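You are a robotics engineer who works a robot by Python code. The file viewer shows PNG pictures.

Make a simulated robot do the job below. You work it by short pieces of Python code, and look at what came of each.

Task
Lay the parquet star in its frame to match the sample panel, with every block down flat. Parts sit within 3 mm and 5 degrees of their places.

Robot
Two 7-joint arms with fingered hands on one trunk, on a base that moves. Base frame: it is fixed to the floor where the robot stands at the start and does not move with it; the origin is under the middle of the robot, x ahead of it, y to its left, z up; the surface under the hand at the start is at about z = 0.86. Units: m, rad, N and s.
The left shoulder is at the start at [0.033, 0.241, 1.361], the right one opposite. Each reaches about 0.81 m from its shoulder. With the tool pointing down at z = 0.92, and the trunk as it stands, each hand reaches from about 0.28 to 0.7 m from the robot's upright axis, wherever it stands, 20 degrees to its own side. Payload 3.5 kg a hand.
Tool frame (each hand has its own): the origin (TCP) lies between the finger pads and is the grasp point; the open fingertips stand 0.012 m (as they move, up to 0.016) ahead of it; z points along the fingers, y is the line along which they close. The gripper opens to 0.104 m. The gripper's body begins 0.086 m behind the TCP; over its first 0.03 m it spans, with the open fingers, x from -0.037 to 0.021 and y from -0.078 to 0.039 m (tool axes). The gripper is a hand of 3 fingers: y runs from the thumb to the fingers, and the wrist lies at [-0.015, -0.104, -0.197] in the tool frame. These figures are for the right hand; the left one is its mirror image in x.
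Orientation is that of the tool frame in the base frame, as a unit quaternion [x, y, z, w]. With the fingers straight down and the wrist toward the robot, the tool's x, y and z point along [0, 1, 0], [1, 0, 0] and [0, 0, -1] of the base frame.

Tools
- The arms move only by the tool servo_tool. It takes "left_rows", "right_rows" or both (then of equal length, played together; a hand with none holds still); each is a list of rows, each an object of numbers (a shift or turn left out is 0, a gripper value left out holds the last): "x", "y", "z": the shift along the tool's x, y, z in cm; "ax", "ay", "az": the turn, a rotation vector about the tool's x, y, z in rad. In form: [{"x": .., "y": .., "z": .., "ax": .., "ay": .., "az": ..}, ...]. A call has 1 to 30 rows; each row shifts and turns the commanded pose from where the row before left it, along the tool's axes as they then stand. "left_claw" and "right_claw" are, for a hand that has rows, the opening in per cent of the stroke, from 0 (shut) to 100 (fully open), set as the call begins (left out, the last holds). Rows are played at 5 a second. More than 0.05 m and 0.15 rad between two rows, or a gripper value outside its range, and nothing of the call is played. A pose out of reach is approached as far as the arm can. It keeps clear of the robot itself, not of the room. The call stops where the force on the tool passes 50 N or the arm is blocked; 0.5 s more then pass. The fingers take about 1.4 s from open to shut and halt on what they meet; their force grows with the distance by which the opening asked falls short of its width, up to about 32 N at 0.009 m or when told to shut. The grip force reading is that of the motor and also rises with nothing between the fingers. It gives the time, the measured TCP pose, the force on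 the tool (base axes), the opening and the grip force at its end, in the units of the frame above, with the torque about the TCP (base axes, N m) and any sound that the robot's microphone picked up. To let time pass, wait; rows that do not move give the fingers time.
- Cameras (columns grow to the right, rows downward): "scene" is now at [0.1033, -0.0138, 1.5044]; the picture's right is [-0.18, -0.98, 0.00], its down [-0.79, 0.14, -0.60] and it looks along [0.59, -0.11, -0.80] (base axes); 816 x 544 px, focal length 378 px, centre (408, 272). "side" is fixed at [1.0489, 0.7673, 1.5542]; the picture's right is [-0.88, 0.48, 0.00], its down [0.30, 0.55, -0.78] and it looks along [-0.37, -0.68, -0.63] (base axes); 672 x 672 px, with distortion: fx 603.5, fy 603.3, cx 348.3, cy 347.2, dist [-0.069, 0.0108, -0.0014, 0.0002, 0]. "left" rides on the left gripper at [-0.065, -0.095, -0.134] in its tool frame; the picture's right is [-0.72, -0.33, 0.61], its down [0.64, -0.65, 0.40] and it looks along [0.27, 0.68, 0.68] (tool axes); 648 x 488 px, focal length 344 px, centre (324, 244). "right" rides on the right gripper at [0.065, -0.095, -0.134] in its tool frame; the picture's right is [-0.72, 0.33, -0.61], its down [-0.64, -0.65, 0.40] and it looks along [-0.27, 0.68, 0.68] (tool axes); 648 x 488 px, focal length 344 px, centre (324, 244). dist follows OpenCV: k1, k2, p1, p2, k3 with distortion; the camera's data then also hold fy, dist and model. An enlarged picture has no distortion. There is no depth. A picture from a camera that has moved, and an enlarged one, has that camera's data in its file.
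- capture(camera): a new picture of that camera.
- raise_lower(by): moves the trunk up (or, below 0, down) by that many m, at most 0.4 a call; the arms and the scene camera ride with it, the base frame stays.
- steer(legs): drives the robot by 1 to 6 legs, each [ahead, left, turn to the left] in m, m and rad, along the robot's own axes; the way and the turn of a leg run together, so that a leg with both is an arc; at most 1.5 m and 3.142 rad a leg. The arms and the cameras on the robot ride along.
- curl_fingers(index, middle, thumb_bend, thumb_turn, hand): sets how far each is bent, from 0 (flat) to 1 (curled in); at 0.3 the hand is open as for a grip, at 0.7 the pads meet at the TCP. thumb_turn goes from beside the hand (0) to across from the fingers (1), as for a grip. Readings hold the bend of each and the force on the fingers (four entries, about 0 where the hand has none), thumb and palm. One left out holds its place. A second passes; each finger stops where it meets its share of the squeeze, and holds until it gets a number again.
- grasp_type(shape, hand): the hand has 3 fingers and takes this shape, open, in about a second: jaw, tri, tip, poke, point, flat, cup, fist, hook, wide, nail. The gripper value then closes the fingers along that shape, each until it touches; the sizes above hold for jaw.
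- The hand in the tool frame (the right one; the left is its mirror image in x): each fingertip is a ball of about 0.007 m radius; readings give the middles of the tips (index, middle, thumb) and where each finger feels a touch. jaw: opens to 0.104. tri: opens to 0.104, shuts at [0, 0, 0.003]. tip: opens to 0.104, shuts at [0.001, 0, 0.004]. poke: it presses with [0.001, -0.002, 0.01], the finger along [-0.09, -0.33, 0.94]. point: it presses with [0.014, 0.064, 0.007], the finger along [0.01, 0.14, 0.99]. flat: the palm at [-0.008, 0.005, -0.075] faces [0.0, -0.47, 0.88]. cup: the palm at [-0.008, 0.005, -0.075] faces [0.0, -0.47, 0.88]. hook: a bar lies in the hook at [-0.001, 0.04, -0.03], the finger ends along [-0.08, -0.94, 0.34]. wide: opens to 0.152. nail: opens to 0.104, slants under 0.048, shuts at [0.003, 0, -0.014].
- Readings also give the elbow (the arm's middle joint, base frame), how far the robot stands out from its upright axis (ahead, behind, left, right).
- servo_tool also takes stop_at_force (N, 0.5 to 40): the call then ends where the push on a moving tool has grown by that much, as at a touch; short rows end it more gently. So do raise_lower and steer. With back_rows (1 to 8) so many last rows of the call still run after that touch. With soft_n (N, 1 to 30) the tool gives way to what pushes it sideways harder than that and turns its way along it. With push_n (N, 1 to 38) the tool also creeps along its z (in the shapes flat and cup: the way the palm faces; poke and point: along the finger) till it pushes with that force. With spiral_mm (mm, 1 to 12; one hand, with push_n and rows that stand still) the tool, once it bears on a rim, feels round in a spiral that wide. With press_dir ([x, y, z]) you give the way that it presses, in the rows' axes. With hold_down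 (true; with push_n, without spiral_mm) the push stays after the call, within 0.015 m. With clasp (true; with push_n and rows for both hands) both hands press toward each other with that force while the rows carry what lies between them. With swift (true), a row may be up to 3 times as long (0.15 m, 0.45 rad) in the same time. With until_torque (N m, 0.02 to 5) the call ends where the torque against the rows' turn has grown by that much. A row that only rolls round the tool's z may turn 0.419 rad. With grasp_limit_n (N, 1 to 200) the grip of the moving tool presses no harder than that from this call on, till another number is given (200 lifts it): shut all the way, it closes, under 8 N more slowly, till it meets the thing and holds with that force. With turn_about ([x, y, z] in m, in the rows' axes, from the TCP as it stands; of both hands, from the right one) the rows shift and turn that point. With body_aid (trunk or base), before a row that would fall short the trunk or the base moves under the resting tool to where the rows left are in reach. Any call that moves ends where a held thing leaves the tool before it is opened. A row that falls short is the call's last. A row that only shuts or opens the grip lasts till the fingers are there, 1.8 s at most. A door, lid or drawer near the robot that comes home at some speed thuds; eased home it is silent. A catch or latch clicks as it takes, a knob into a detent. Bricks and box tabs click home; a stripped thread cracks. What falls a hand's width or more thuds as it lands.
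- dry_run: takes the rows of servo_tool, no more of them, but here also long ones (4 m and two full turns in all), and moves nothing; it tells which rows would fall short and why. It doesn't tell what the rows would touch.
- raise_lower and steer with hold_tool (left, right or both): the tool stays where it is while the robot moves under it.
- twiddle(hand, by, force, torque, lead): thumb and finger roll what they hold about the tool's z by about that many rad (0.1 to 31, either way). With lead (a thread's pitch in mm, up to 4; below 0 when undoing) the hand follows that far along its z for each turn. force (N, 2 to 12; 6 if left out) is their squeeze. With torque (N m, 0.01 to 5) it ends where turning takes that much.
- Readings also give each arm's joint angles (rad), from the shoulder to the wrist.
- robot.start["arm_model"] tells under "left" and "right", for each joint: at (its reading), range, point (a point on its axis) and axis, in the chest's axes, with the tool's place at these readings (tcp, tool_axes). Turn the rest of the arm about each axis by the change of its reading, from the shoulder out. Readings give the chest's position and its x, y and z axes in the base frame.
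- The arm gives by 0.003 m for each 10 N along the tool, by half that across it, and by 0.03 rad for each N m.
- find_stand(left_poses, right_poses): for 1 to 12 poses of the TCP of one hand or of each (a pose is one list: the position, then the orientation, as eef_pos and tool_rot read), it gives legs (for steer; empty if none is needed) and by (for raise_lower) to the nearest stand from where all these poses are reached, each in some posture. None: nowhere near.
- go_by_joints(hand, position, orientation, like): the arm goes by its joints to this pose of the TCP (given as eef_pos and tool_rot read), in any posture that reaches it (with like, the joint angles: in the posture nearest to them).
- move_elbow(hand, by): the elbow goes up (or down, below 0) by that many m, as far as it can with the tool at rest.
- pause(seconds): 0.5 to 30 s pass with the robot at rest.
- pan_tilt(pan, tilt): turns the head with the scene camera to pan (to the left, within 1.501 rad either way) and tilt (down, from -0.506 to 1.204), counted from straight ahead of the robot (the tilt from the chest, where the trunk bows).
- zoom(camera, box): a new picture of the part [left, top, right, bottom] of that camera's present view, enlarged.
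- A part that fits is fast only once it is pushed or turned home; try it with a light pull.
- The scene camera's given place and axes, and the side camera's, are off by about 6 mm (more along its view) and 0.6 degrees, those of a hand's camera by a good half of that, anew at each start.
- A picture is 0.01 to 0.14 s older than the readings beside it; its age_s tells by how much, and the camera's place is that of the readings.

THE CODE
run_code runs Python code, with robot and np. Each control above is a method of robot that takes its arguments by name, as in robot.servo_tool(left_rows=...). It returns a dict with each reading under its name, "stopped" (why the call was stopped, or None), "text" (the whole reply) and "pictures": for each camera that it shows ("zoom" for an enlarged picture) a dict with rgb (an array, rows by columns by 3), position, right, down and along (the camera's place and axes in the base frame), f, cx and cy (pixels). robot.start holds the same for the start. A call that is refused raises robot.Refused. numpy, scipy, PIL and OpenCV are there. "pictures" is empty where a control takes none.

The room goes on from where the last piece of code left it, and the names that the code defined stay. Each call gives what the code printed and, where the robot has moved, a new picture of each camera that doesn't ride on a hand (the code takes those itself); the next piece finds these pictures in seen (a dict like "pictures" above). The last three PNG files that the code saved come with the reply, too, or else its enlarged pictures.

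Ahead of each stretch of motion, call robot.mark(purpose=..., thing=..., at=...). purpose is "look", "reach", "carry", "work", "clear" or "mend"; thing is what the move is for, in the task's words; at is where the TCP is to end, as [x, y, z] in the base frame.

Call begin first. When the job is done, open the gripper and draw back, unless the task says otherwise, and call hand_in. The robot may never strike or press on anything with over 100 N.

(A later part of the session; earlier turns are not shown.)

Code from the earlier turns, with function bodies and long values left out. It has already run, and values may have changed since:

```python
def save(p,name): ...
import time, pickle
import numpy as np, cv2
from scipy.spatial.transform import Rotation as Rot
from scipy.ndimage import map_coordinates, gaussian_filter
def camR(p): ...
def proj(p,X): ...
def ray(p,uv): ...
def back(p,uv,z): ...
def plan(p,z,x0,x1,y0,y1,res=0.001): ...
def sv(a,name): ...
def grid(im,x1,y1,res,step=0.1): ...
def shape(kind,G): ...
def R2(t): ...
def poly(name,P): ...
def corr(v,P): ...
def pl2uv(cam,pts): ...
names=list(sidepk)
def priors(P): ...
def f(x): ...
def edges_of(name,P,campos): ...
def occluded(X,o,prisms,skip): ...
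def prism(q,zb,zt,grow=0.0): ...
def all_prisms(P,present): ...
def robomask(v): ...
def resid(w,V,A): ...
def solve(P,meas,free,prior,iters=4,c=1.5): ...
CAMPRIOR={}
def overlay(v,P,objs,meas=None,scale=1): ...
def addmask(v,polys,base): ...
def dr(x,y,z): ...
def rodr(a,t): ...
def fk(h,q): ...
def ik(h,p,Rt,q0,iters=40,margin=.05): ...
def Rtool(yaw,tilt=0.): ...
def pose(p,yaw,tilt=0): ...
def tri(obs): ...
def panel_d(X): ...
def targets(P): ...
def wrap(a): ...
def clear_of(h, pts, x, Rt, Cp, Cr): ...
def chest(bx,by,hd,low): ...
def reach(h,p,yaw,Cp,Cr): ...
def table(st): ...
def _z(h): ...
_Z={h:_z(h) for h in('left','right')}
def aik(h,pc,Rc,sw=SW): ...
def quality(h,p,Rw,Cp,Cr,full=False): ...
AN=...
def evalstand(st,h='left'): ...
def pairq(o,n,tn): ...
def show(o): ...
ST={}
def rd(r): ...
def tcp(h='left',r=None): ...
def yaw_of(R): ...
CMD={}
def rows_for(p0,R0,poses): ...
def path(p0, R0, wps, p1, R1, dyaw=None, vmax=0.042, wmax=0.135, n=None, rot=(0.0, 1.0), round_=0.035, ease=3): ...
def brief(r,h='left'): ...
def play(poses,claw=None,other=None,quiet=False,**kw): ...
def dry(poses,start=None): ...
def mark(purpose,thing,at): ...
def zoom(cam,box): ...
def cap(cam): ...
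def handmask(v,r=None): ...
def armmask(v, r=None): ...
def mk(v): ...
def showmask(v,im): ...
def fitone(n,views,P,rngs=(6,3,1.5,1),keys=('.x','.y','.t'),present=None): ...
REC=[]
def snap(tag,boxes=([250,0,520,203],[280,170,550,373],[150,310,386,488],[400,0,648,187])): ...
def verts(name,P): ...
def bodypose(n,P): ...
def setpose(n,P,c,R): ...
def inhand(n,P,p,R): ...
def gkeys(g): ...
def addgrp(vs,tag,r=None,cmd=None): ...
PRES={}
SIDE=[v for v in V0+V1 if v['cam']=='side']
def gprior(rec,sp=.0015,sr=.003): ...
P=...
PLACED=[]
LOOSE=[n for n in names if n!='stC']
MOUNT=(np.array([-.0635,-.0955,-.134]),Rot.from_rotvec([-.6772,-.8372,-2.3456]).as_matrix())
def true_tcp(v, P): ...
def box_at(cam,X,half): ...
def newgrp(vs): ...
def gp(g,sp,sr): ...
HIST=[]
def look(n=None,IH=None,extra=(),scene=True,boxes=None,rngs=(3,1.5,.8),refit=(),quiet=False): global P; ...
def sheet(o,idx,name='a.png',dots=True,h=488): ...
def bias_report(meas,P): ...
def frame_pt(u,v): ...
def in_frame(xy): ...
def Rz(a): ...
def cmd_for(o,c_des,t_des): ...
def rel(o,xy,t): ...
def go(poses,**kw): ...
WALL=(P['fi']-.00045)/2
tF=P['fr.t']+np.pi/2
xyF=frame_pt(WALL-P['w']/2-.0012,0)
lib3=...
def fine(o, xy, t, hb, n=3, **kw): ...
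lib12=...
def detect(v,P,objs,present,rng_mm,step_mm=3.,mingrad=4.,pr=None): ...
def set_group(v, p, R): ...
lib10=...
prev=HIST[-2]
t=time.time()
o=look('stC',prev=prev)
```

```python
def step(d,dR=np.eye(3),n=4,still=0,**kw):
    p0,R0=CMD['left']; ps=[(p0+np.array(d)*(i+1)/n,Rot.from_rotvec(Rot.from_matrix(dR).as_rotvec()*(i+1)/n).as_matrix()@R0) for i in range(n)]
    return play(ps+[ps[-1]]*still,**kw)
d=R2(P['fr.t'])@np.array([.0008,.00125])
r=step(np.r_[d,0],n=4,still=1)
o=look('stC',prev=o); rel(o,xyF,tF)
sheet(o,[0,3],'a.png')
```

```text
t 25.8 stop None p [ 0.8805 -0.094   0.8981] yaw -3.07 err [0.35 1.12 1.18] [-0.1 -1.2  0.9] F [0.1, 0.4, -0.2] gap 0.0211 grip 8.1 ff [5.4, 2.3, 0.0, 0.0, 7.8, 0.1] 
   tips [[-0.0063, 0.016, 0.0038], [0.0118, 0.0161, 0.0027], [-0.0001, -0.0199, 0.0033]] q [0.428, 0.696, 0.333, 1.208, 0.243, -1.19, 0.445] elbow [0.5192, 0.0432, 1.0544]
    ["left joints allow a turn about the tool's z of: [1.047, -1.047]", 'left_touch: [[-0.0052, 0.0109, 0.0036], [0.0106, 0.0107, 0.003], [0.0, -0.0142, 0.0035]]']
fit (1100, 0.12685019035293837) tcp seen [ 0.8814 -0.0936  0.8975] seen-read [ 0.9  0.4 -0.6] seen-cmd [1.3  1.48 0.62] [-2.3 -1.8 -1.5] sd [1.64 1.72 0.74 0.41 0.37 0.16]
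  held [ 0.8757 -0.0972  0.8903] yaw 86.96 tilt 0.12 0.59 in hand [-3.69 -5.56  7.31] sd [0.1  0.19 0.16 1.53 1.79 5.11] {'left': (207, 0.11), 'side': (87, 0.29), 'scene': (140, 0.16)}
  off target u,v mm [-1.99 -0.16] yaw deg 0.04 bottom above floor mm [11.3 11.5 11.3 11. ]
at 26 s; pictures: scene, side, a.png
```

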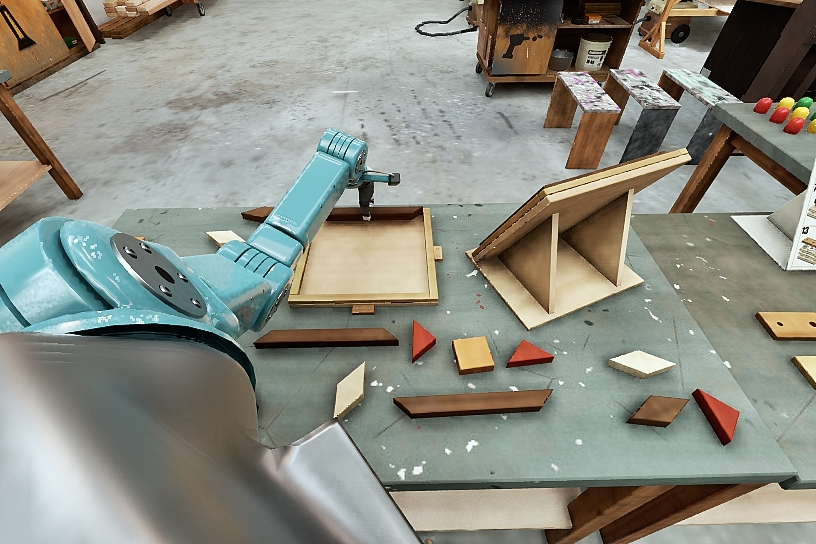

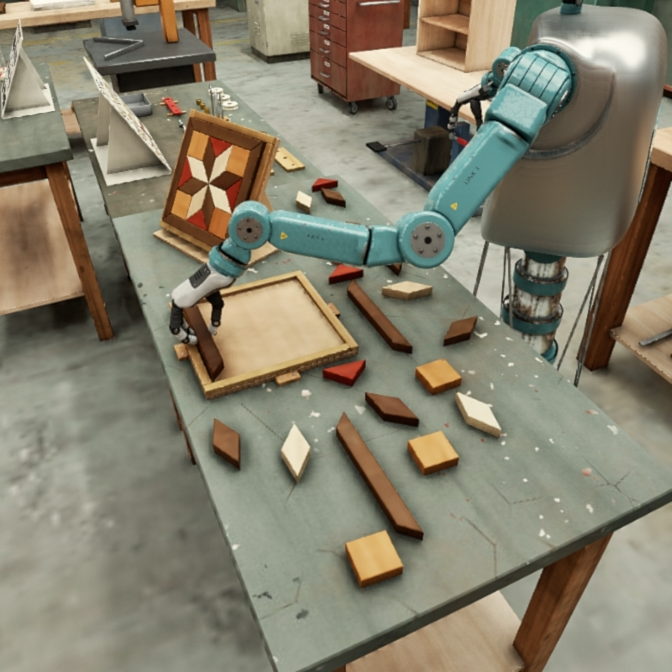

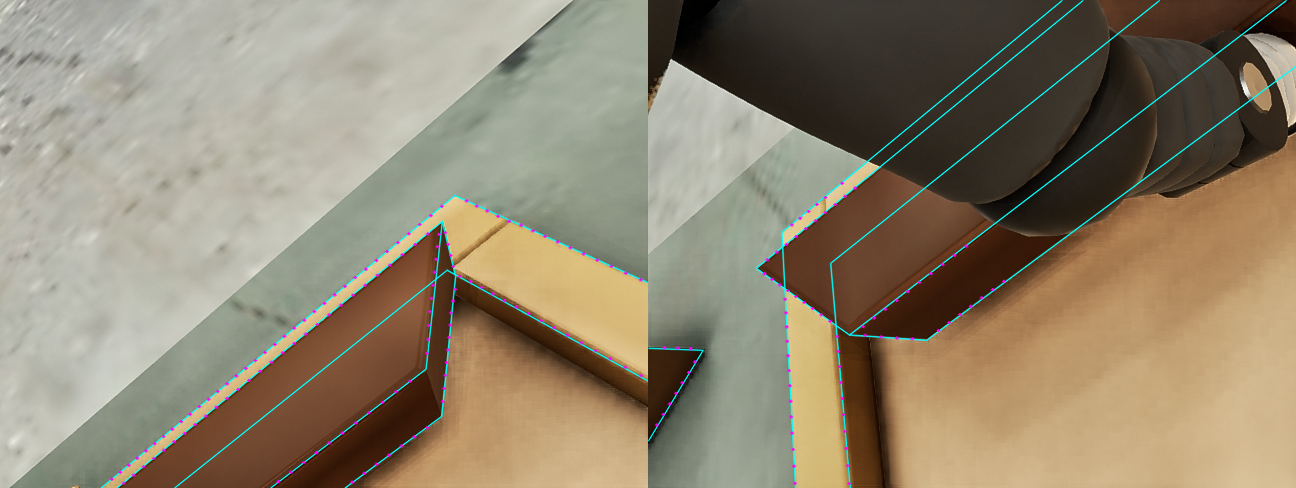

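```python
r=step([0,0,-.0045],n=6,still=1,stop_at_force=2.5)
o=look('stC',prev=o); rel(o,xyF,tF)
sheet(o,[0,3],'a.png'); sv(o['views'][4],'b.png')
```

```text
t 27.6 stop None p [ 0.8816 -0.0943  0.8942] yaw -3.07 err [1.45 0.82 1.78] [ 1.3 -2.7  0.9] F [-0.3, 0.3, 0.8] gap 0.0211 grip 8.0 ff [7.4, 2.3, 0.0, 0.1, 7.9, 0.1] 
   tips [[-0.0049, 0.0154, 0.0042], [0.0118, 0.0161, 0.0027], [-0.0001, -0.0199, 0.0033]] q [0.429, 0.693, 0.332, 1.194, 0.239, -1.175, 0.445] elbow [0.523, 0.0431, 1.056]
    ["left joints allow a turn about the tool's z of: [1.047, -1.047]", 'left_touch: [[-0.0057, 0.0122, 0.0055], [0.0105, 0.0109, 0.003], [-0.0002, -0.0142, 0.0028]]']
fit (1069, 0.13176516808740704) tcp seen [ 0.8821 -0.0938  0.8931] seen-read [ 0.5  0.5 -1.1] seen-cmd [1.91 1.37 0.68] [-0.7 -3.1  0.6] sd [1.68 1.75 0.81 0.42 0.37 0.16]
  held [ 0.8763 -0.0971  0.8859] yaw 87.02 tilt 0.13 0.56 in hand [-3.52 -5.64  7.24] sd [0.11 0.19 0.16 1.59 1.82 5.11] {'left': (209, 0.11), 'side': (80, 0.31), 'scene': (142, 0.17)}
  off target u,v mm [-1.44 -0.07] yaw deg 0.10 bottom above floor mm [7.  7.2 6.8 6.5]
at 28 s; pictures: scene, side, a.png, b.png
```

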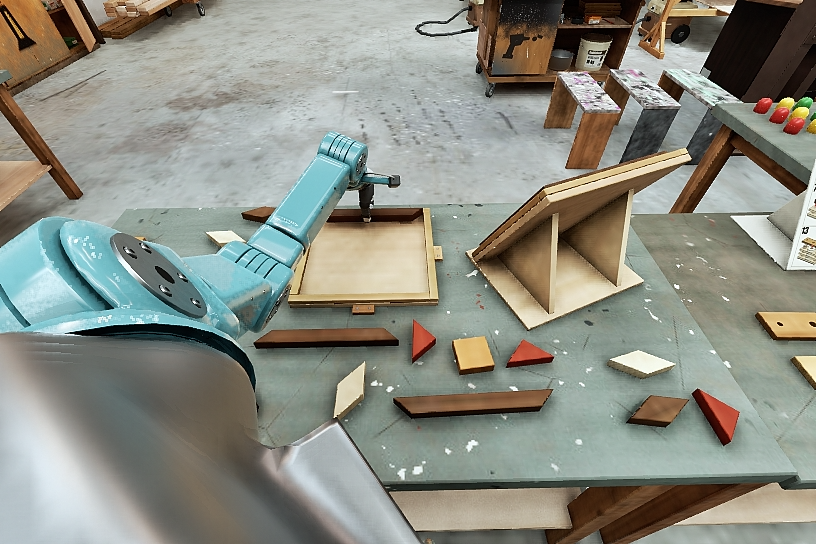

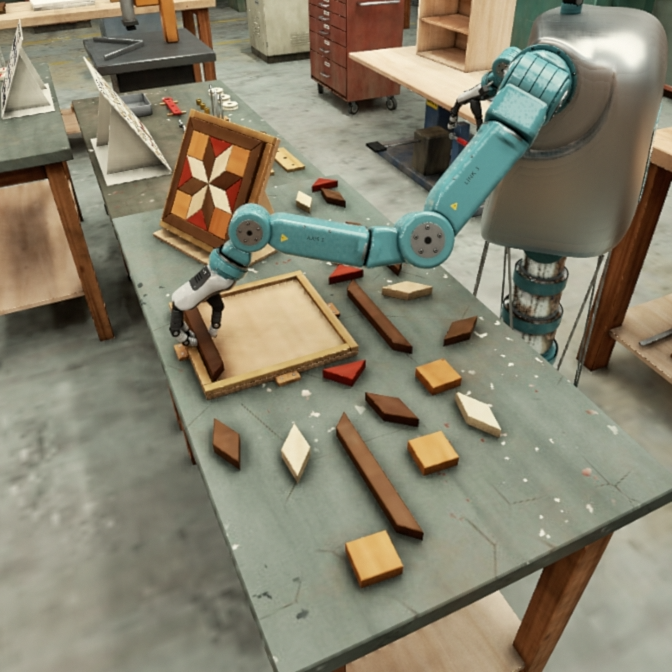

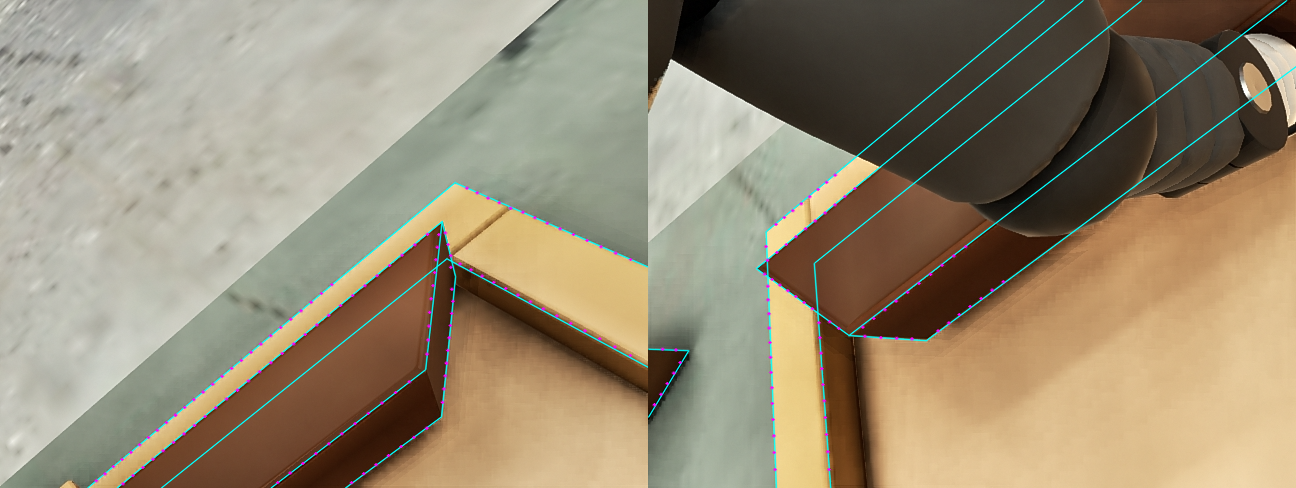

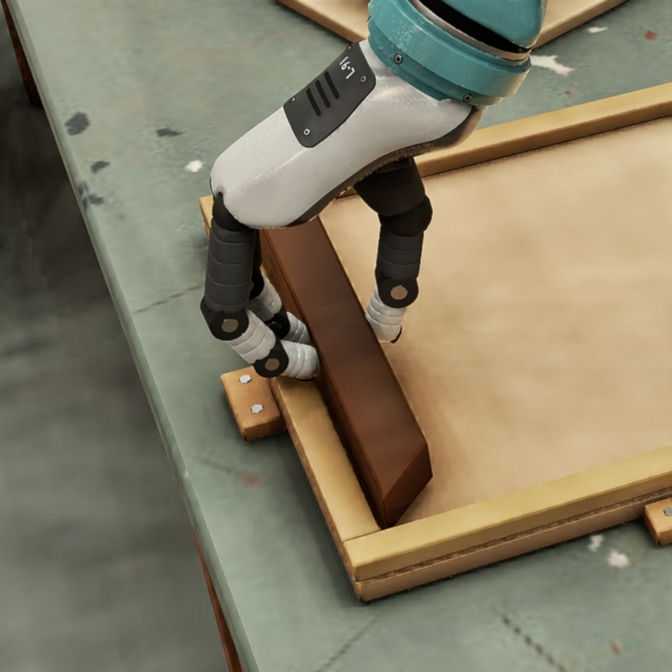

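```python
d=R2(P['fr.t'])@np.array([.0032,0])
r=step(np.r_[d,.0005],n=4,still=1)
o=look('stC',prev=o); rel(o,frame_pt(WALL-P['w']/2,0),tF)
mark('clear','border strip',CMD['left'][0])
r=step([0,0,0],n=1,claw=33)
P['stC.in']=1; setpose('stC',P,np.r_[o['c'][:2],P['z0']+P['hf']+P['h']/2],Rz(P['stC.t']))
o2=look('stC',prev={**o,'IH':None}); rel(o2,frame_pt(WALL-P['w']/2,0),tF)
sheet(o2,[0,3],'a.png'); sv(o2['views'][4],'b.png')
```

```text
t 28.6 stop None p [ 0.884  -0.0949  0.8933] yaw -3.07 err [0.66 0.39 0.38] [-0.1 -1.2  0.9] F [-0.6, -0.2, -0.2] gap 0.0207 grip 8.1 ff [6.9, 1.9, 0.0, 0.0, 8.0, 0.0] 
   tips [[-0.0051, 0.0147, 0.0024], [0.0118, 0.0161, 0.0027], [-0.0001, -0.0199, 0.0033]] q [0.443, 0.696, 0.326, 1.175, 0.241, -1.168, 0.438] elbow [0.523, 0.0462, 1.0562]
    ["left joints allow a turn about the tool's z of: [1.047, -1.047]", 'left_touch: [[-0.0062, 0.0115, 0.0052], [0.0111, 0.0117, 0.0024], [-0.0002, -0.0133, 0.0035]]']
fit (1075, 0.12780382587710987) tcp seen [ 0.8849 -0.0943  0.8931] seen-read [ 0.9  0.6 -0.2] seen-cmd [1.54 0.96 0.16] [-0.6 -0.2 -0.3] sd [1.69 1.76 0.76 0.42 0.37 0.16]
  held [ 0.879  -0.0977  0.8859] yaw 87.07 tilt -0.07 0.64 in hand [-3.47 -5.78  7.18] sd [0.11 0.19 0.17 1.64 1.87 5.1 ] {'left': (209, 0.1), 'side': (78, 0.29), 'scene': (142, 0.17)}
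  off target u,v mm [ 0.05 -0.44] yaw deg 0.15 bottom above floor mm [6.6 6.9 7.3 7. ]
t 30.0 stop None p [ 0.8841 -0.0947  0.8933] yaw -3.07 err [0.76 0.59 0.38] [-0.1 -1.2  0.9] F [0.3, -0.3, 0.5] gap 0.0352 grip 0.1 ff [0.4, 0.1, 0.0, 0.1, 0.0, 0.1] 
   tips [[-0.0063, 0.0259, 0.0051], [0.0111, 0.0246, 0.0032], [0.0005, -0.0251, 0.0028]] q [0.443, 0.696, 0.326, 1.175, 0.241, -1.168, 0.438] elbow [0.523, 0.0462, 1.0562]
    ["left joints allow a turn about the tool's z of: [1.047, -1.047]", 'left_touch: [[-0.0085, 0.0274, 0.0116], -, -]']
fit (1196, 0.12991433497717625) tcp seen [ 0.885  -0.0942  0.893 ] seen-read [ 0.9  0.5 -0.3] seen-cmd [1.65 1.12 0.1 ] [-0.3 -0.2 -0.5] sd [1.67 1.75 0.79 0.42 0.37 0.16]
  held [ 0.8782 -0.0973  0.8809] yaw 86.76 tilt 0.12 1.03 in hand [-3.25 -6.73 12.12] sd [0.09 0.19 0.12 1.35 1.59 5.03] {'left': (231, 0.09), 'side': (106, 0.3), 'scene': (149, 0.14)}
  off target u,v mm [-0.76 -0.16] yaw deg -0.16 bottom above floor mm [1.8 2.3 2.1 1.6]
at 30 s; pictures: scene, side, a.png, b.png
```

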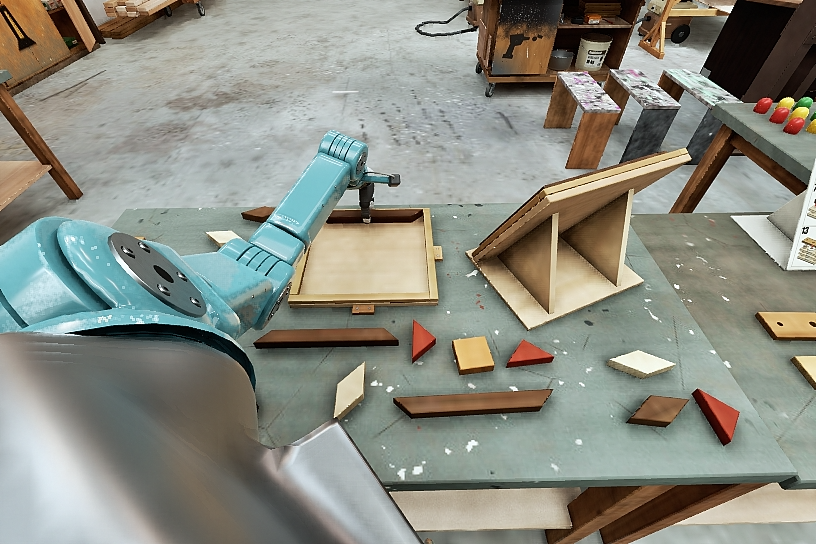

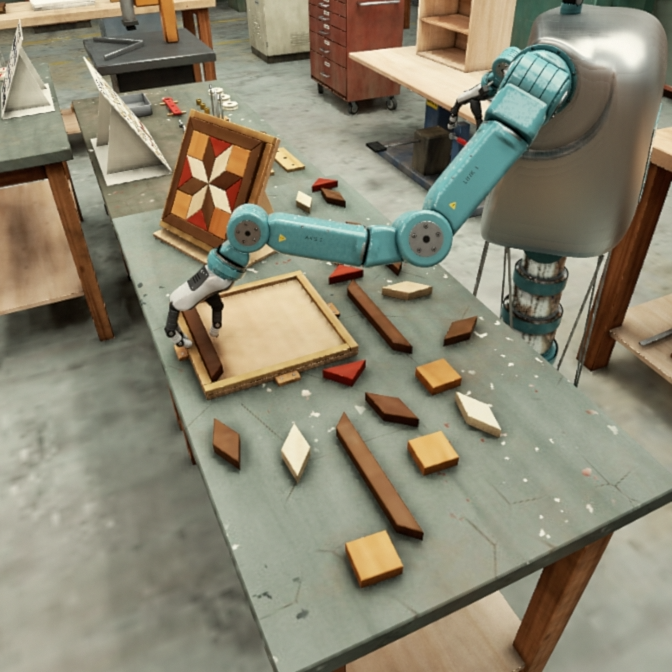

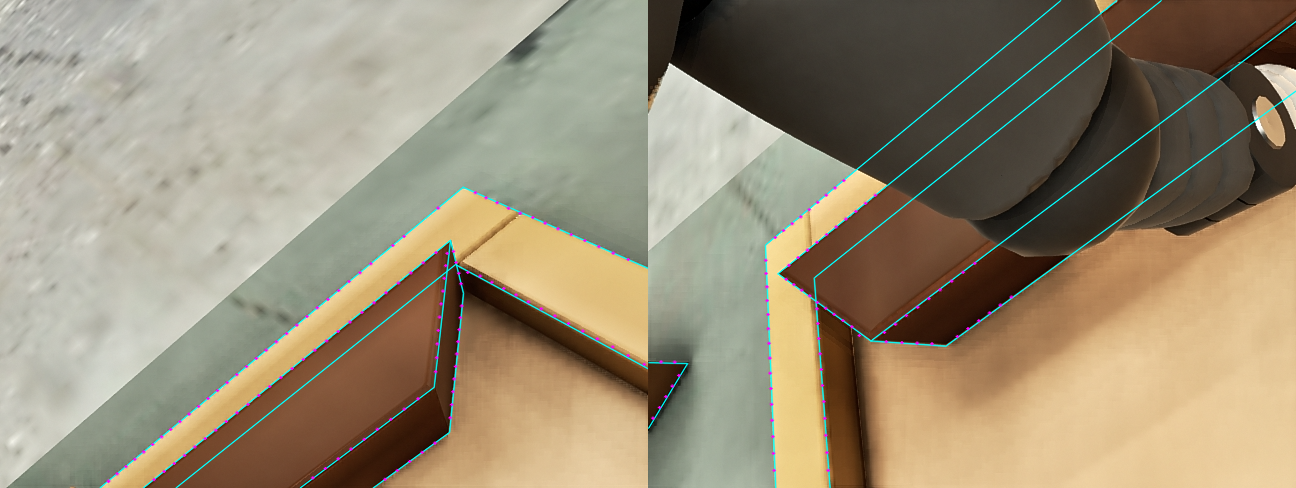

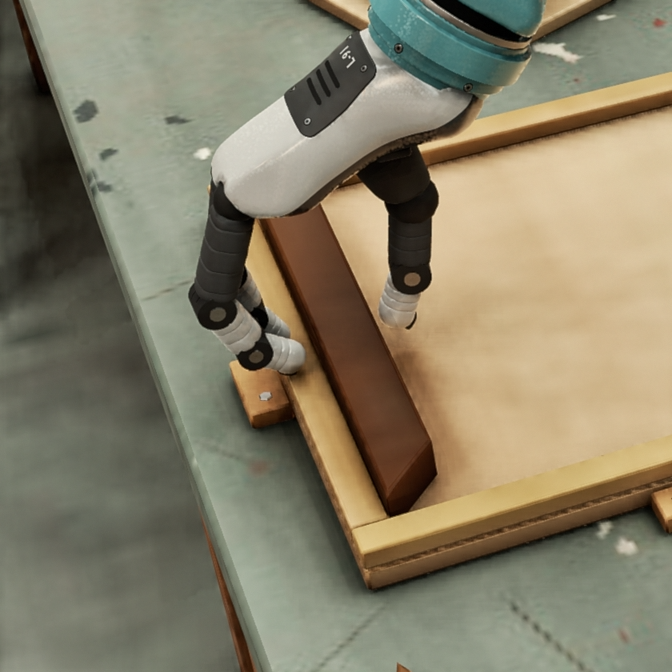

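```python
w=corr(o2['views'][3],P)
for uv in([853,335],[866,480]):
    d=ray(w,np.array([uv[0]-648,uv[1]],float)); nrm=np.r_[R2(P['fr.t'])@[0,1],0]; x0=np.r_[frame_pt(0,WALL),0]
    s=((x0-w['position'])@nrm)/(d@nrm); print('floor line z',w['position']+s*d)
PLACED.append('stC')
lib13 = r'''
def grip_pose(n,ang,z,off=(0,0),tilt=(0,0)):
    # off: grip point in the block's own axes; tilt: about the tool's x and y
    yw=P[n+'.t']+np.radians(ang); R=Rtool(yw)@Rot.from_rotvec([tilt[0],tilt[1],0]).as_matrix()
    c=np.r_[np.array([P[n+'.x'],P[n+'.y']])+R2(P[n+'.t'])@np.array(off),z]
    return c-R@np.array([GX,GY,.0035]),R
GX,GY=.0013,-.0018
def hand_clear(poses):
    # least distance of hand, wrist and hand camera from the sample panel
    best=9
    for p,R in poses:
        B=np.array([[0,0,0],[0,.04,-.03],[0,-.04,-.03],[0,.02,-.075],[.005,-.03,-.11],[.012,-.06,-.14],[.015,-.104,-.197],[-.065,-.095,-.134]])
        rad=np.array([.015,.015,.018,.03,.04,.052,.06,.028]); best=min(best,(panel_d(p+B@R.T)-rad).min())
    return best
def travel(p1,R1,turn=None,zc=.925,vmax=.04,start=None,slow=(),via=()):
    # up, across and down in one flowing path; turn: the whole turn in degrees, if not the short way
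    p0,R0=start or CMD['left']; dy=wrap(yaw_of(R1)-yaw_of(R0))
    if turn is not None: dy=dy+2*np.pi*np.round((np.radians(turn)-dy)/(2*np.pi))
    wp=[np.r_[p0[:2],max(zc,p0[2]+.005)]]+[np.array(v,float) for v in via]+[np.r_[p1[:2],max(zc,p1[2]+.005)]]
    C=np.array([p0]+wp+[p1]); L=np.linalg.norm(np.diff(C,axis=0),axis=1)
    a=min(.3,.022/L.sum()); b=1-min(.3,.008/L.sum())
    ps=path(p0,R0,wp,p1,R1,dyaw=dy,vmax=vmax,rot=(a,b),round_=.022)
    # a gentle last stretch keeps the arm from overshooting
    (pa,Ra),(pb,Rb)=ps[-2],ps[-1]; w=Rot.from_matrix(Ra.T@Rb).as_rotvec()
    return ps[:-1]+[(pa+(pb-pa)*s,Ra@Rot.from_rotvec(w*s).as_matrix()) for s in(.65,.9,1.)]
'''
open('lib13.py','w').write(lib13); exec(lib13)
pg,Rg=grip_pose('stB',-90,.8745)
print(pg,np.degrees(yaw_of(Rg)))
for turn in(-180,180):
    ps=travel(pg+[0,0,.022],Rg,turn=turn); print(turn,len(ps),hand_clear(ps),dry(ps))
```

```text
floor line z [0.88676441 0.02438353 0.87154409]
floor line z [0.85973515 0.02583647 0.87185991]
[ 0.56064016 -0.02182839  0.878     ] 177.0043933745325
-180 29 0.12139067306217269 every row is in reach
left fingertips at the last pose, as now bent (base frame): [[0.537, -0.015, 0.897], [0.537, -0.032, 0.897], [0.586, -0.023, 0.898]]
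180 29 0.08889349743744701 every row is in reach
left fingertips at the last pose, as now bent (base frame): [[0.537, -0.015, 0.896], [0.537, -0.032, 0.896], [0.586, -0.023, 0.898]]
at 30 s; pictures: scene, side
```

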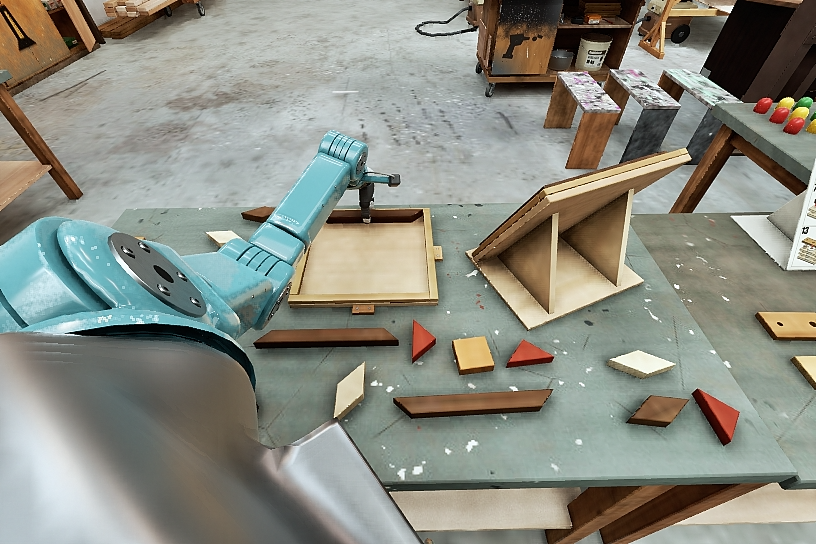

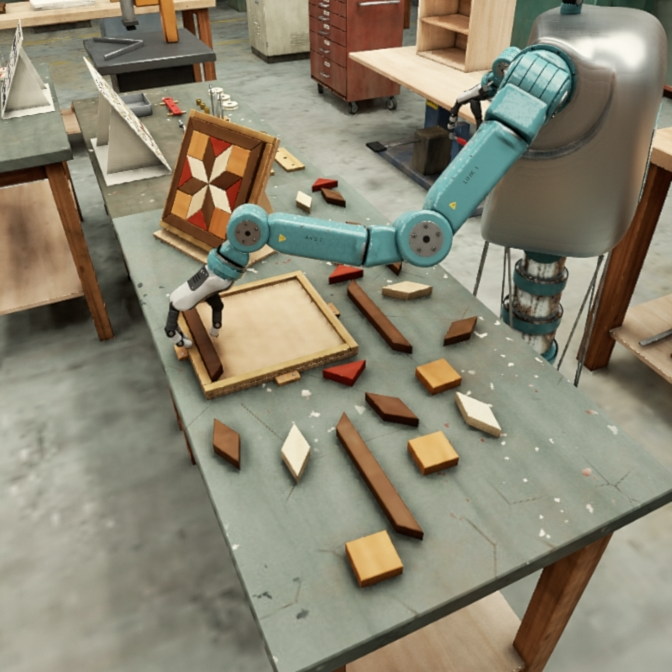

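```python
P['hf']=.0118; setpose('stC',P,np.r_[o2['c'][:2],P['z0']+P['hf']+P['h']/2],Rz(P['stC.t']))
r=ST['r']; Cp=np.array(r['chest position']); Cr=np.array(r['chest axes']).T; u_,_,vt=np.linalg.svd(Cr); Cr=u_@vt
print('shoulder',Cp+Cr@_Z['left']['S'])
T=targets(P)
def evalat(Cp,Cr):
    o={}
    for n in LOOSE: o[n]=[quality('left',(P[n+'.x'],P[n+'.y'],.878),Rtool(P[n+'.t']+np.radians(a)),Cp,Cr) for a in AN[n[:2]]]
    for n,(x,y_,th) in T.items(): o['>'+n]=[quality('left',(x,y_,.905),Rtool(th+np.radians(a)),Cp,Cr) for a in AN[n[:2]]]
    return o
E1=evalat(Cp,Cr); show(E1); print()
E2=evalat(Cp+[.006,.11,0],Cr); show(E2)
```

```text
shoulder [0.300726   0.01323064 1.25896059]
sqA -98:-1.0 -8:-1.0 81:-1.0 171:-1.0 | dkA -21:-1.0 23:0.9 -156:-1.0 158:-1.0 | ltA -44:-0.2 0:3.1 -179:-1.0 135:-1.0 | stA -3:3.7 176:-1.0 | sqB -97:-1.0 -7:3.1 82:3.4 172:0.7 | dkB 2:2.9 47:2.5 -132:1.5 -177:0.4 | trA 81:1.9 -75:3.0 -120:2.4 | ltB -16:2.2 28:1.7 -151:1.5 163:1.6 | sqC -92:1.7 -2:1.3 87:1.2 177:1.7 | stB -2:0.2 177:3.5 | dkC -96:1.5 -51:0.6 128:0.7 83:-0.3 | ltC 41:0.1 86:1.1 -93:0.5 -138:1.5 | trB -95:2.1 106:1.1 61:-0.0 | sqD -175:0.8 -85:1.9 4:1.7 94:-1.0 | trC 3:0.9 -154:-1.4 160:-2.5 | stD 178:2.5 -1:0.8 | ltD -31:2.8 13:-1.0 -166:-1.0 148:-1.0 | dkD -11:1.7 33:-1.0 -146:1.3 168:-1.0 | trD -91:1.3 111:-1.0 66:-1.0 | >stF 176:-1.0 -3:3.5 | >trF 176:-1.0 19:4.3 -25:4.3 | >dkF 86:1.1 131:-1.0 -48:4.6 -93:0.8 | >ltF 41:3.1 86:0.5 -93:0.9 -138:-1.0 | >sqFL -3:4.8 86:0.8 176:-1.0 -93:-1.0 | >stL -93:2.4 86:2.5 | >trL -93:2.7 109:1.7 64:2.4 | >dkL 176:-0.2 -138:0.8 41:2.8 -3:3.0 | >ltL 131:-1.0 176:-1.0 -3:3.9 -48:4.6 | >sqNL 86:1.5 176:1.8 -93:3.4 -3:2.1 | >stN -3:1.5 176:2.4 | >trN -3:2.0 -160:2.7 154:1.4 | >dkN -93:4.8 -48:3.3 131:0.2 86:1.4 | >ltN -138:2.2 -93:4.2 86:1.6 41:2.4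 | >sqNR 176:1.0 -93:4.7 -3:2.6 86:0.4 | >stR 86:0.6 -93:2.7 | >trR 86:1.2 -70:4.0 -115:1.1 | >dkR -3:4.3 41:2.7 -138:-1.0 176:-1.0 | >ltR -48:4.0 -3:3.4 176:-1.0 131:-0.1 | >sqFR -93:-0.1 -3:3.1 86:-1.0 176:-1.0 | 

sqA -98:-1.0 -8:0.9 81:1.1 171:-1.0 | dkA -21:1.0 23:1.7 -156:-1.0 158:-1.0 | ltA -44:2.4 0:4.2 -179:-1.0 135:-1.0 | stA -3:3.4 176:-1.0 | sqB -97:1.9 -7:2.9 82:2.5 172:0.3 | dkB 2:1.8 47:1.9 -132:2.1 -177:1.9 | trA 81:1.3 -75:3.6 -120:3.3 | ltB -16:1.5 28:0.6 -151:2.3 163:1.4 | sqC -92:2.2 -2:0.2 87:0.2 177:2.9 | stB -2:0.7 177:3.6 | dkC -96:0.4 -51:-0.4 128:1.1 83:0.3 | ltC 41:0.8 86:2.2 -93:0.6 -138:1.9 | trB -95:2.9 106:1.1 61:-0.1 | sqD -175:0.8 -85:3.4 4:2.2 94:-1.0 | trC 3:0.9 -154:-1.4 160:-1.0 | stD 178:2.5 -1:1.7 | ltD -31:-1.0 13:-1.0 -166:-1.0 148:-1.0 | dkD -11:-1.0 33:-1.0 -146:-1.0 168:-1.0 | trD -91:-1.0 111:-1.0 66:-1.0 | >stF 176:-1.0 -3:2.3 | >trF 176:-1.0 19:2.6 -25:3.4 | >dkF 86:-1.0 131:-1.0 -48:4.3 -93:0.7 | >ltF 41:2.0 86:-1.0 -93:0.4 -138:-1.0 | >sqFL -3:5.1 86:-1.0 176:-1.0 -93:-0.0 | >stL -93:3.2 86:2.0 | >trL -93:3.2 109:0.7 64:2.2 | >dkL 176:-1.0 -138:0.6 41:2.5 -3:3.5 | >ltL 131:-1.0 176:-1.0 -3:4.4 -48:5.0 | >sqNL 86:1.1 176:1.3 -93:4.7 -3:2.4 | >stN -3:2.3 176:2.1 | >trN -3:2.8 -160:1.7 154:0.8 | >dkN -93:4.9 -48:3.8 131:-1.0 86:1.3 | >ltN -138:1.7 -93:5.3 86:1.3 41:2.4 | >sqNR 176:-1.0 -93:5.1 -3:3.4 86:0.4 | >stR 86:-1.0 -93:1.5 | >trR 86:-1.0 -70:3.7 -115:-0.1 | >dkR -3:4.3 41:2.3 -138:-1.0 176:-1.0 | >ltR -48:4.6 -3:4.0 176:-1.0 131:-1.0 | >sqFR -93:-1.0 -3:2.7 86:-1.0 176:-1.0 |
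at 30 s; pictures: none, as the robot has not moved
```

```python
def nominal(v,r=None):
    p,R=tcp('left',r); Rn=(R@MOUNT[1]).T
    v.setdefault('given',(v['position'],camR(v))); v['position']=p+R@MOUNT[0]; v['right'],v['down'],v['along']=Rn; return v
def mk(v): return handmask(nominal(v)) if v['cam']=='left' else armmask(v)
pg,Rg=grip_pose('stA',90,.874); pg=pg+[.003,0,0]
print(pg,np.degrees(yaw_of(Rg)))
mark('reach','border strip',pg)
ps=travel(pg+[0,0,.02],Rg); print(len(ps),hand_clear(ps))
r=go(ps,claw=40)
o=look('stA',scene=False); sheet(o,[0,2],'a.png')
```

```text
[0.76169819 0.30123246 0.8775    ] -3.0553303453801806
16 0.12139228818389994
t 33.5 stop None p [0.7614 0.3009 0.8984] yaw -3.08 err [-0.3  -0.33  0.9 ] [ 1.4 -1.5 -0.4] F [-0.4, -0.3, -0.5] gap 0.0406 grip 0.0 ff [0.1, 0.0, 0.1, 0.0, 0.0, 0.0] 
   tips [[-0.0063, 0.0288, 0.004], [0.0111, 0.0281, 0.0048], [0.0003, -0.0279, 0.0029]] q [-0.459, 0.623, 1.422, 1.279, 0.876, -1.164, -0.387] elbow [0.3966, 0.2206, 1.0611]
    ["left joints allow a turn about the tool's z of: [0.698, -2.269]"]
Traceback (most recent call last):
  File "code41", line 11, in <module>
    o=look('stA',scene=False); sheet(o,[0,2],'a.png')
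KeyError: 'stA.dz'
at 34 s; pictures: scene, side, 253_zoom.png, 254_zoom.png, 255_zoom.png
```

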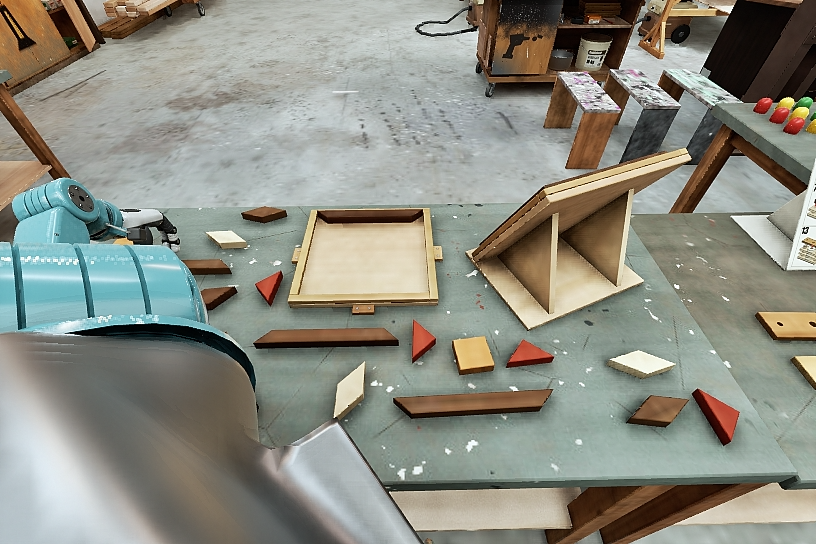

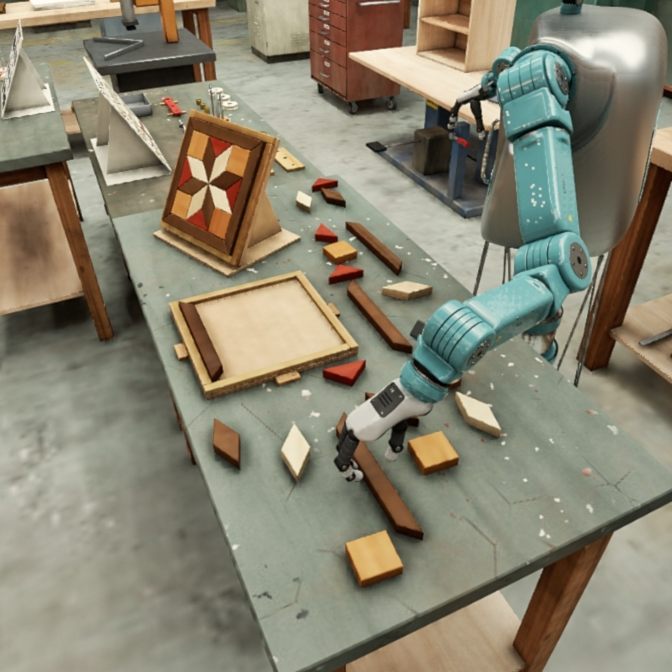

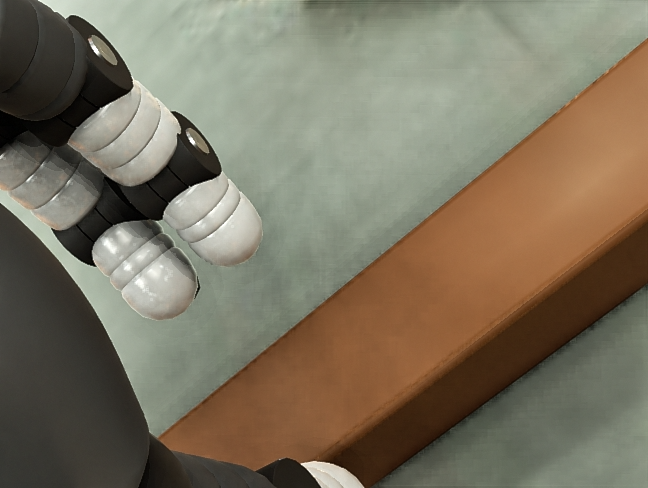

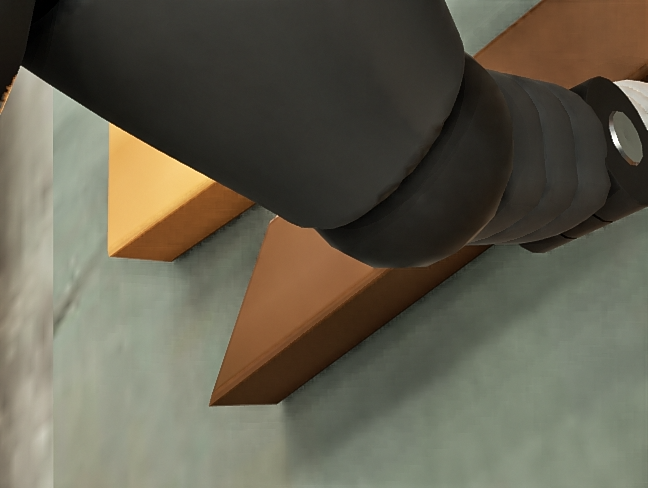

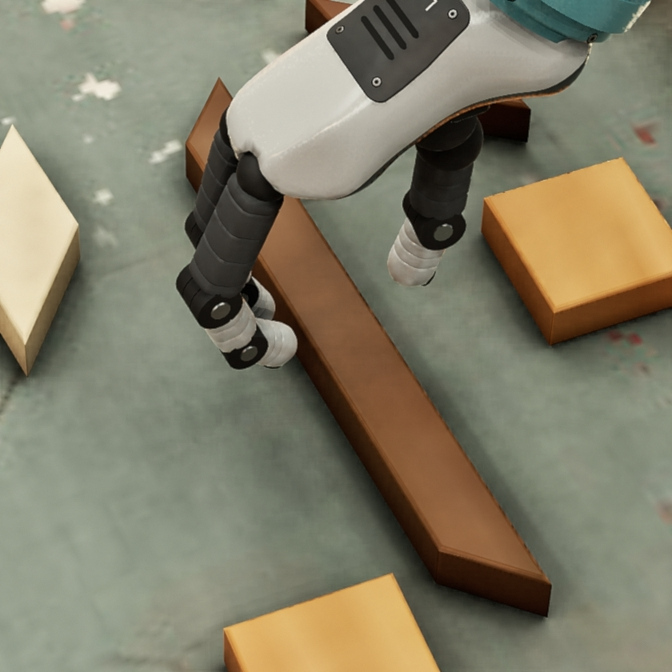

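```python
for n in names:
    for k in('.dz','.a','.b'): P.setdefault(n+k,0.)
lib3=lib3.replace("def solve(P,meas,free,prior,iters=4,c=1.5):","def solve(P,meas,free,prior,iters=4,c=1.5,extra=()):").replace("""        for k in free:
            m,s=""","""        for fun,ks in extra:
            ks=[k for k in ks if k in idx]; r=fun(P); J=np.array([(fun({**P,k:P[k]+1e-5})-r)/1e-5 for k in ks]).T; ii=[idx[k] for k in ks]
            Hs[np.ix_(ii,ii)]+=J.T@J; b[ii]+=J.T@r
        for k in free:
            m,s=""")
open('lib3.py','w').write(lib3); exec(lib3); exec(lib12)
o=look(None,boxes=[[324,0,648,244],[324,244,648,488],[250,190,470,356],[140,320,364,488],[200,0,470,203]])
o['views'].append(mk(zoom('side',[160,255,370,465])))
lib14 = r'''
def ba(looks,old=True,passes=2,sizes=True,verbose=True):
    """joint fit of mounts, side camera, frame, loose blocks and the views' poses"""
    global P
    Q=dict(P); fr_=[k for c in('scene','side','left','right') for k in gkeys(c)]+['z0','hr','fo','fi','fr.x','fr.y','fr.t','hf']
    if sizes: fr_+=['a_sq','a_di','a_tr','L','w','h']
    pri=dict(CAMPRIOR); pri['z0']=(.8598,.0004); pri['hf']=(.012,.0005); jobs=[]; extra=[]
    def alias(n,tag,src):
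        a=n+'#'+tag
        for k in('.x','.y','.t','.dz','.a','.b','.in'): Q[a+k]=src.get(n+k,0)
        return a
    for n in names:
        for k in('.x','.y','.t'): Q[n+'#0'+k]=START[n+k]
    S0n=[n+'#0' for n in names if n!='stC']; fr_+=[n+k for n in S0n for k in('.x','.y','.t')]
    if old:
        jobs.append((SIDE,S0n+['fr'],S0n+['fr',alias('stC','s',{'stC.x':.46,'stC.y':.32,'stC.t':1.53})]))
        for rec in REC:
            jobs.append((rec['views'],S0n+['fr'],S0n+['fr',alias('stC',rec['grp'],{'stC.t':1.53}|PRES[rec['grp']])]))
            fr_+=gkeys(rec['grp']); pri.update(gp(rec['grp'],.003,.004))
    seenpl={}
    for i,o in enumerate(looks):
        objs=['fr']
        for n in o['pres']:
            if n=='fr': continue
            s=o['state']
            if n==o['n']:
                a=alias(n,'h%d'%i,s); fr_+=[a+k for k in('.x','.y','.t','.dz','.a','.b')]
                tc=o['r'].get('left_touch')
                if tc is not None and o['r']['left_grasp_force']>3 and n[:2] in('st','sq') and '-]' not in str(tc) and '-,' not in str(tc):
                    tc=np.array(eval(tc) if isinstance(tc,str) else tc,float); yc=(tc[:2,1].mean()+tc[2,1])/2
                    def fun(P_,v=o['views'][0],a=a,yc=yc):
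                        pp,RR=true_tcp(v,P_); c,Rb=bodypose(a,P_); top=c+Rb[:,2]*.005
                        return np.array([((RR.T@(top-pp))[1]-yc)/.001])
                    extra.append((fun,gkeys('left')+gkeys(o['views'][0]['grp'])+[a+k for k in('.x','.y')]))
            elif s.get(n+'.in',0):
                key=(n,round(s[n+'.x'],4),round(s[n+'.y'],4))
                if key not in seenpl:
                    a=alias(n,'p%d'%i,s); Q[a+'.dz']=Q[a+'.a']=Q[a+'.b']=0; seenpl[key]=a; fr_+=[a+k for k in('.x','.y','.t')]
                a=seenpl[key]
            else: a=n+'#0'
            objs.append(a)
        jobs.append((o['views'],objs,objs))
        for g,cam in {(v['grp'],v['cam']) for v in o['views'] if v.get('grp')}:
            fr_+=gkeys(g); pri.update(gp(g,.0004,.0015) if cam=='left' else gp(g,.002,.002))
    for it in range(passes):
        m=[]
        for vs,objs,pres in jobs:
            pr=all_prisms(Q,pres); m+=[x for v in vs for x in detect(v,Q,objs,pres,1.2 if it==0 else .9,step_mm=4,pr=pr)]
        Q,sd,st=solve(Q,m,fr_,pri,iters=3,extra=extra)
    if verbose:
        print(st,{k:(round(float(Q[k])*1000,2),round(float(sd[k])*1000,2)) for k in fr_[:38] if not k.startswith('right')})
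        print('touch res',np.round([f(Q)[0] for f,_ in extra],1))
    return Q,sd,m,seenpl
def adopt(Q,seenpl):
    for k in P:
        if k in Q and k.split('.')[0] not in names: P[k]=Q[k]
    for n in names:
        for k in('.x','.y','.t'):
            START[n+k]=Q[n+'#0'+k]
            if n in LOOSE: P[n+k]=Q[n+'#0'+k]
    for (n,_,_),a in seenpl.items():
        for k in('.x','.y','.t'): P[n+k]=Q[a+k]
'''
open('lib14.py','w').write(lib14); exec(lib14)
START={n+k:P[n+k] for n in names for k in('.x','.y','.t')}
print([(i,h['n'],h['r']['time']) for i,h in enumerate(HIST)], type(HIST[1]['r']['left_touch']))
# re-base the earlier hand pictures on the TCP readings
for h in HIST:
    hv=[v for v in h['views'] if v['cam']=='left']
    if 'given' not in hv[0]:
        for v in hv: nominal(v,h['r'])
        set_group(hv[0],h['p'],h['R'])
    h['state'].update({k:P[k] for k in P if k.endswith('.in') and k not in h['state'] and False})
```

```text
fit (1756, 0.11260279212830254) tcp seen [0.762  0.3023 0.8972] seen-read [ 0.6  1.4 -1.2] seen-cmd [ 0.31  1.03 -0.32] [1.6 0.1 0.1] sd [0.77 1.24 0.41 0.31 0.19 0.13]
[(0, 'stC', 21.8), (1, 'stC', 21.8), (2, 'stC', 23.8), (3, 'stC', 23.8), (4, 'stC', 24.8), (5, 'stC', 24.8), (6, 'stC', 25.8), (7, 'stC', 27.6), (8, 'stC', 28.6), (9, 'stC', 30.0), (10, None, 33.5)] <class 'list'>
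at 34 s; pictures: 262_zoom.png, 263_zoom.png, 264_zoom.png
```

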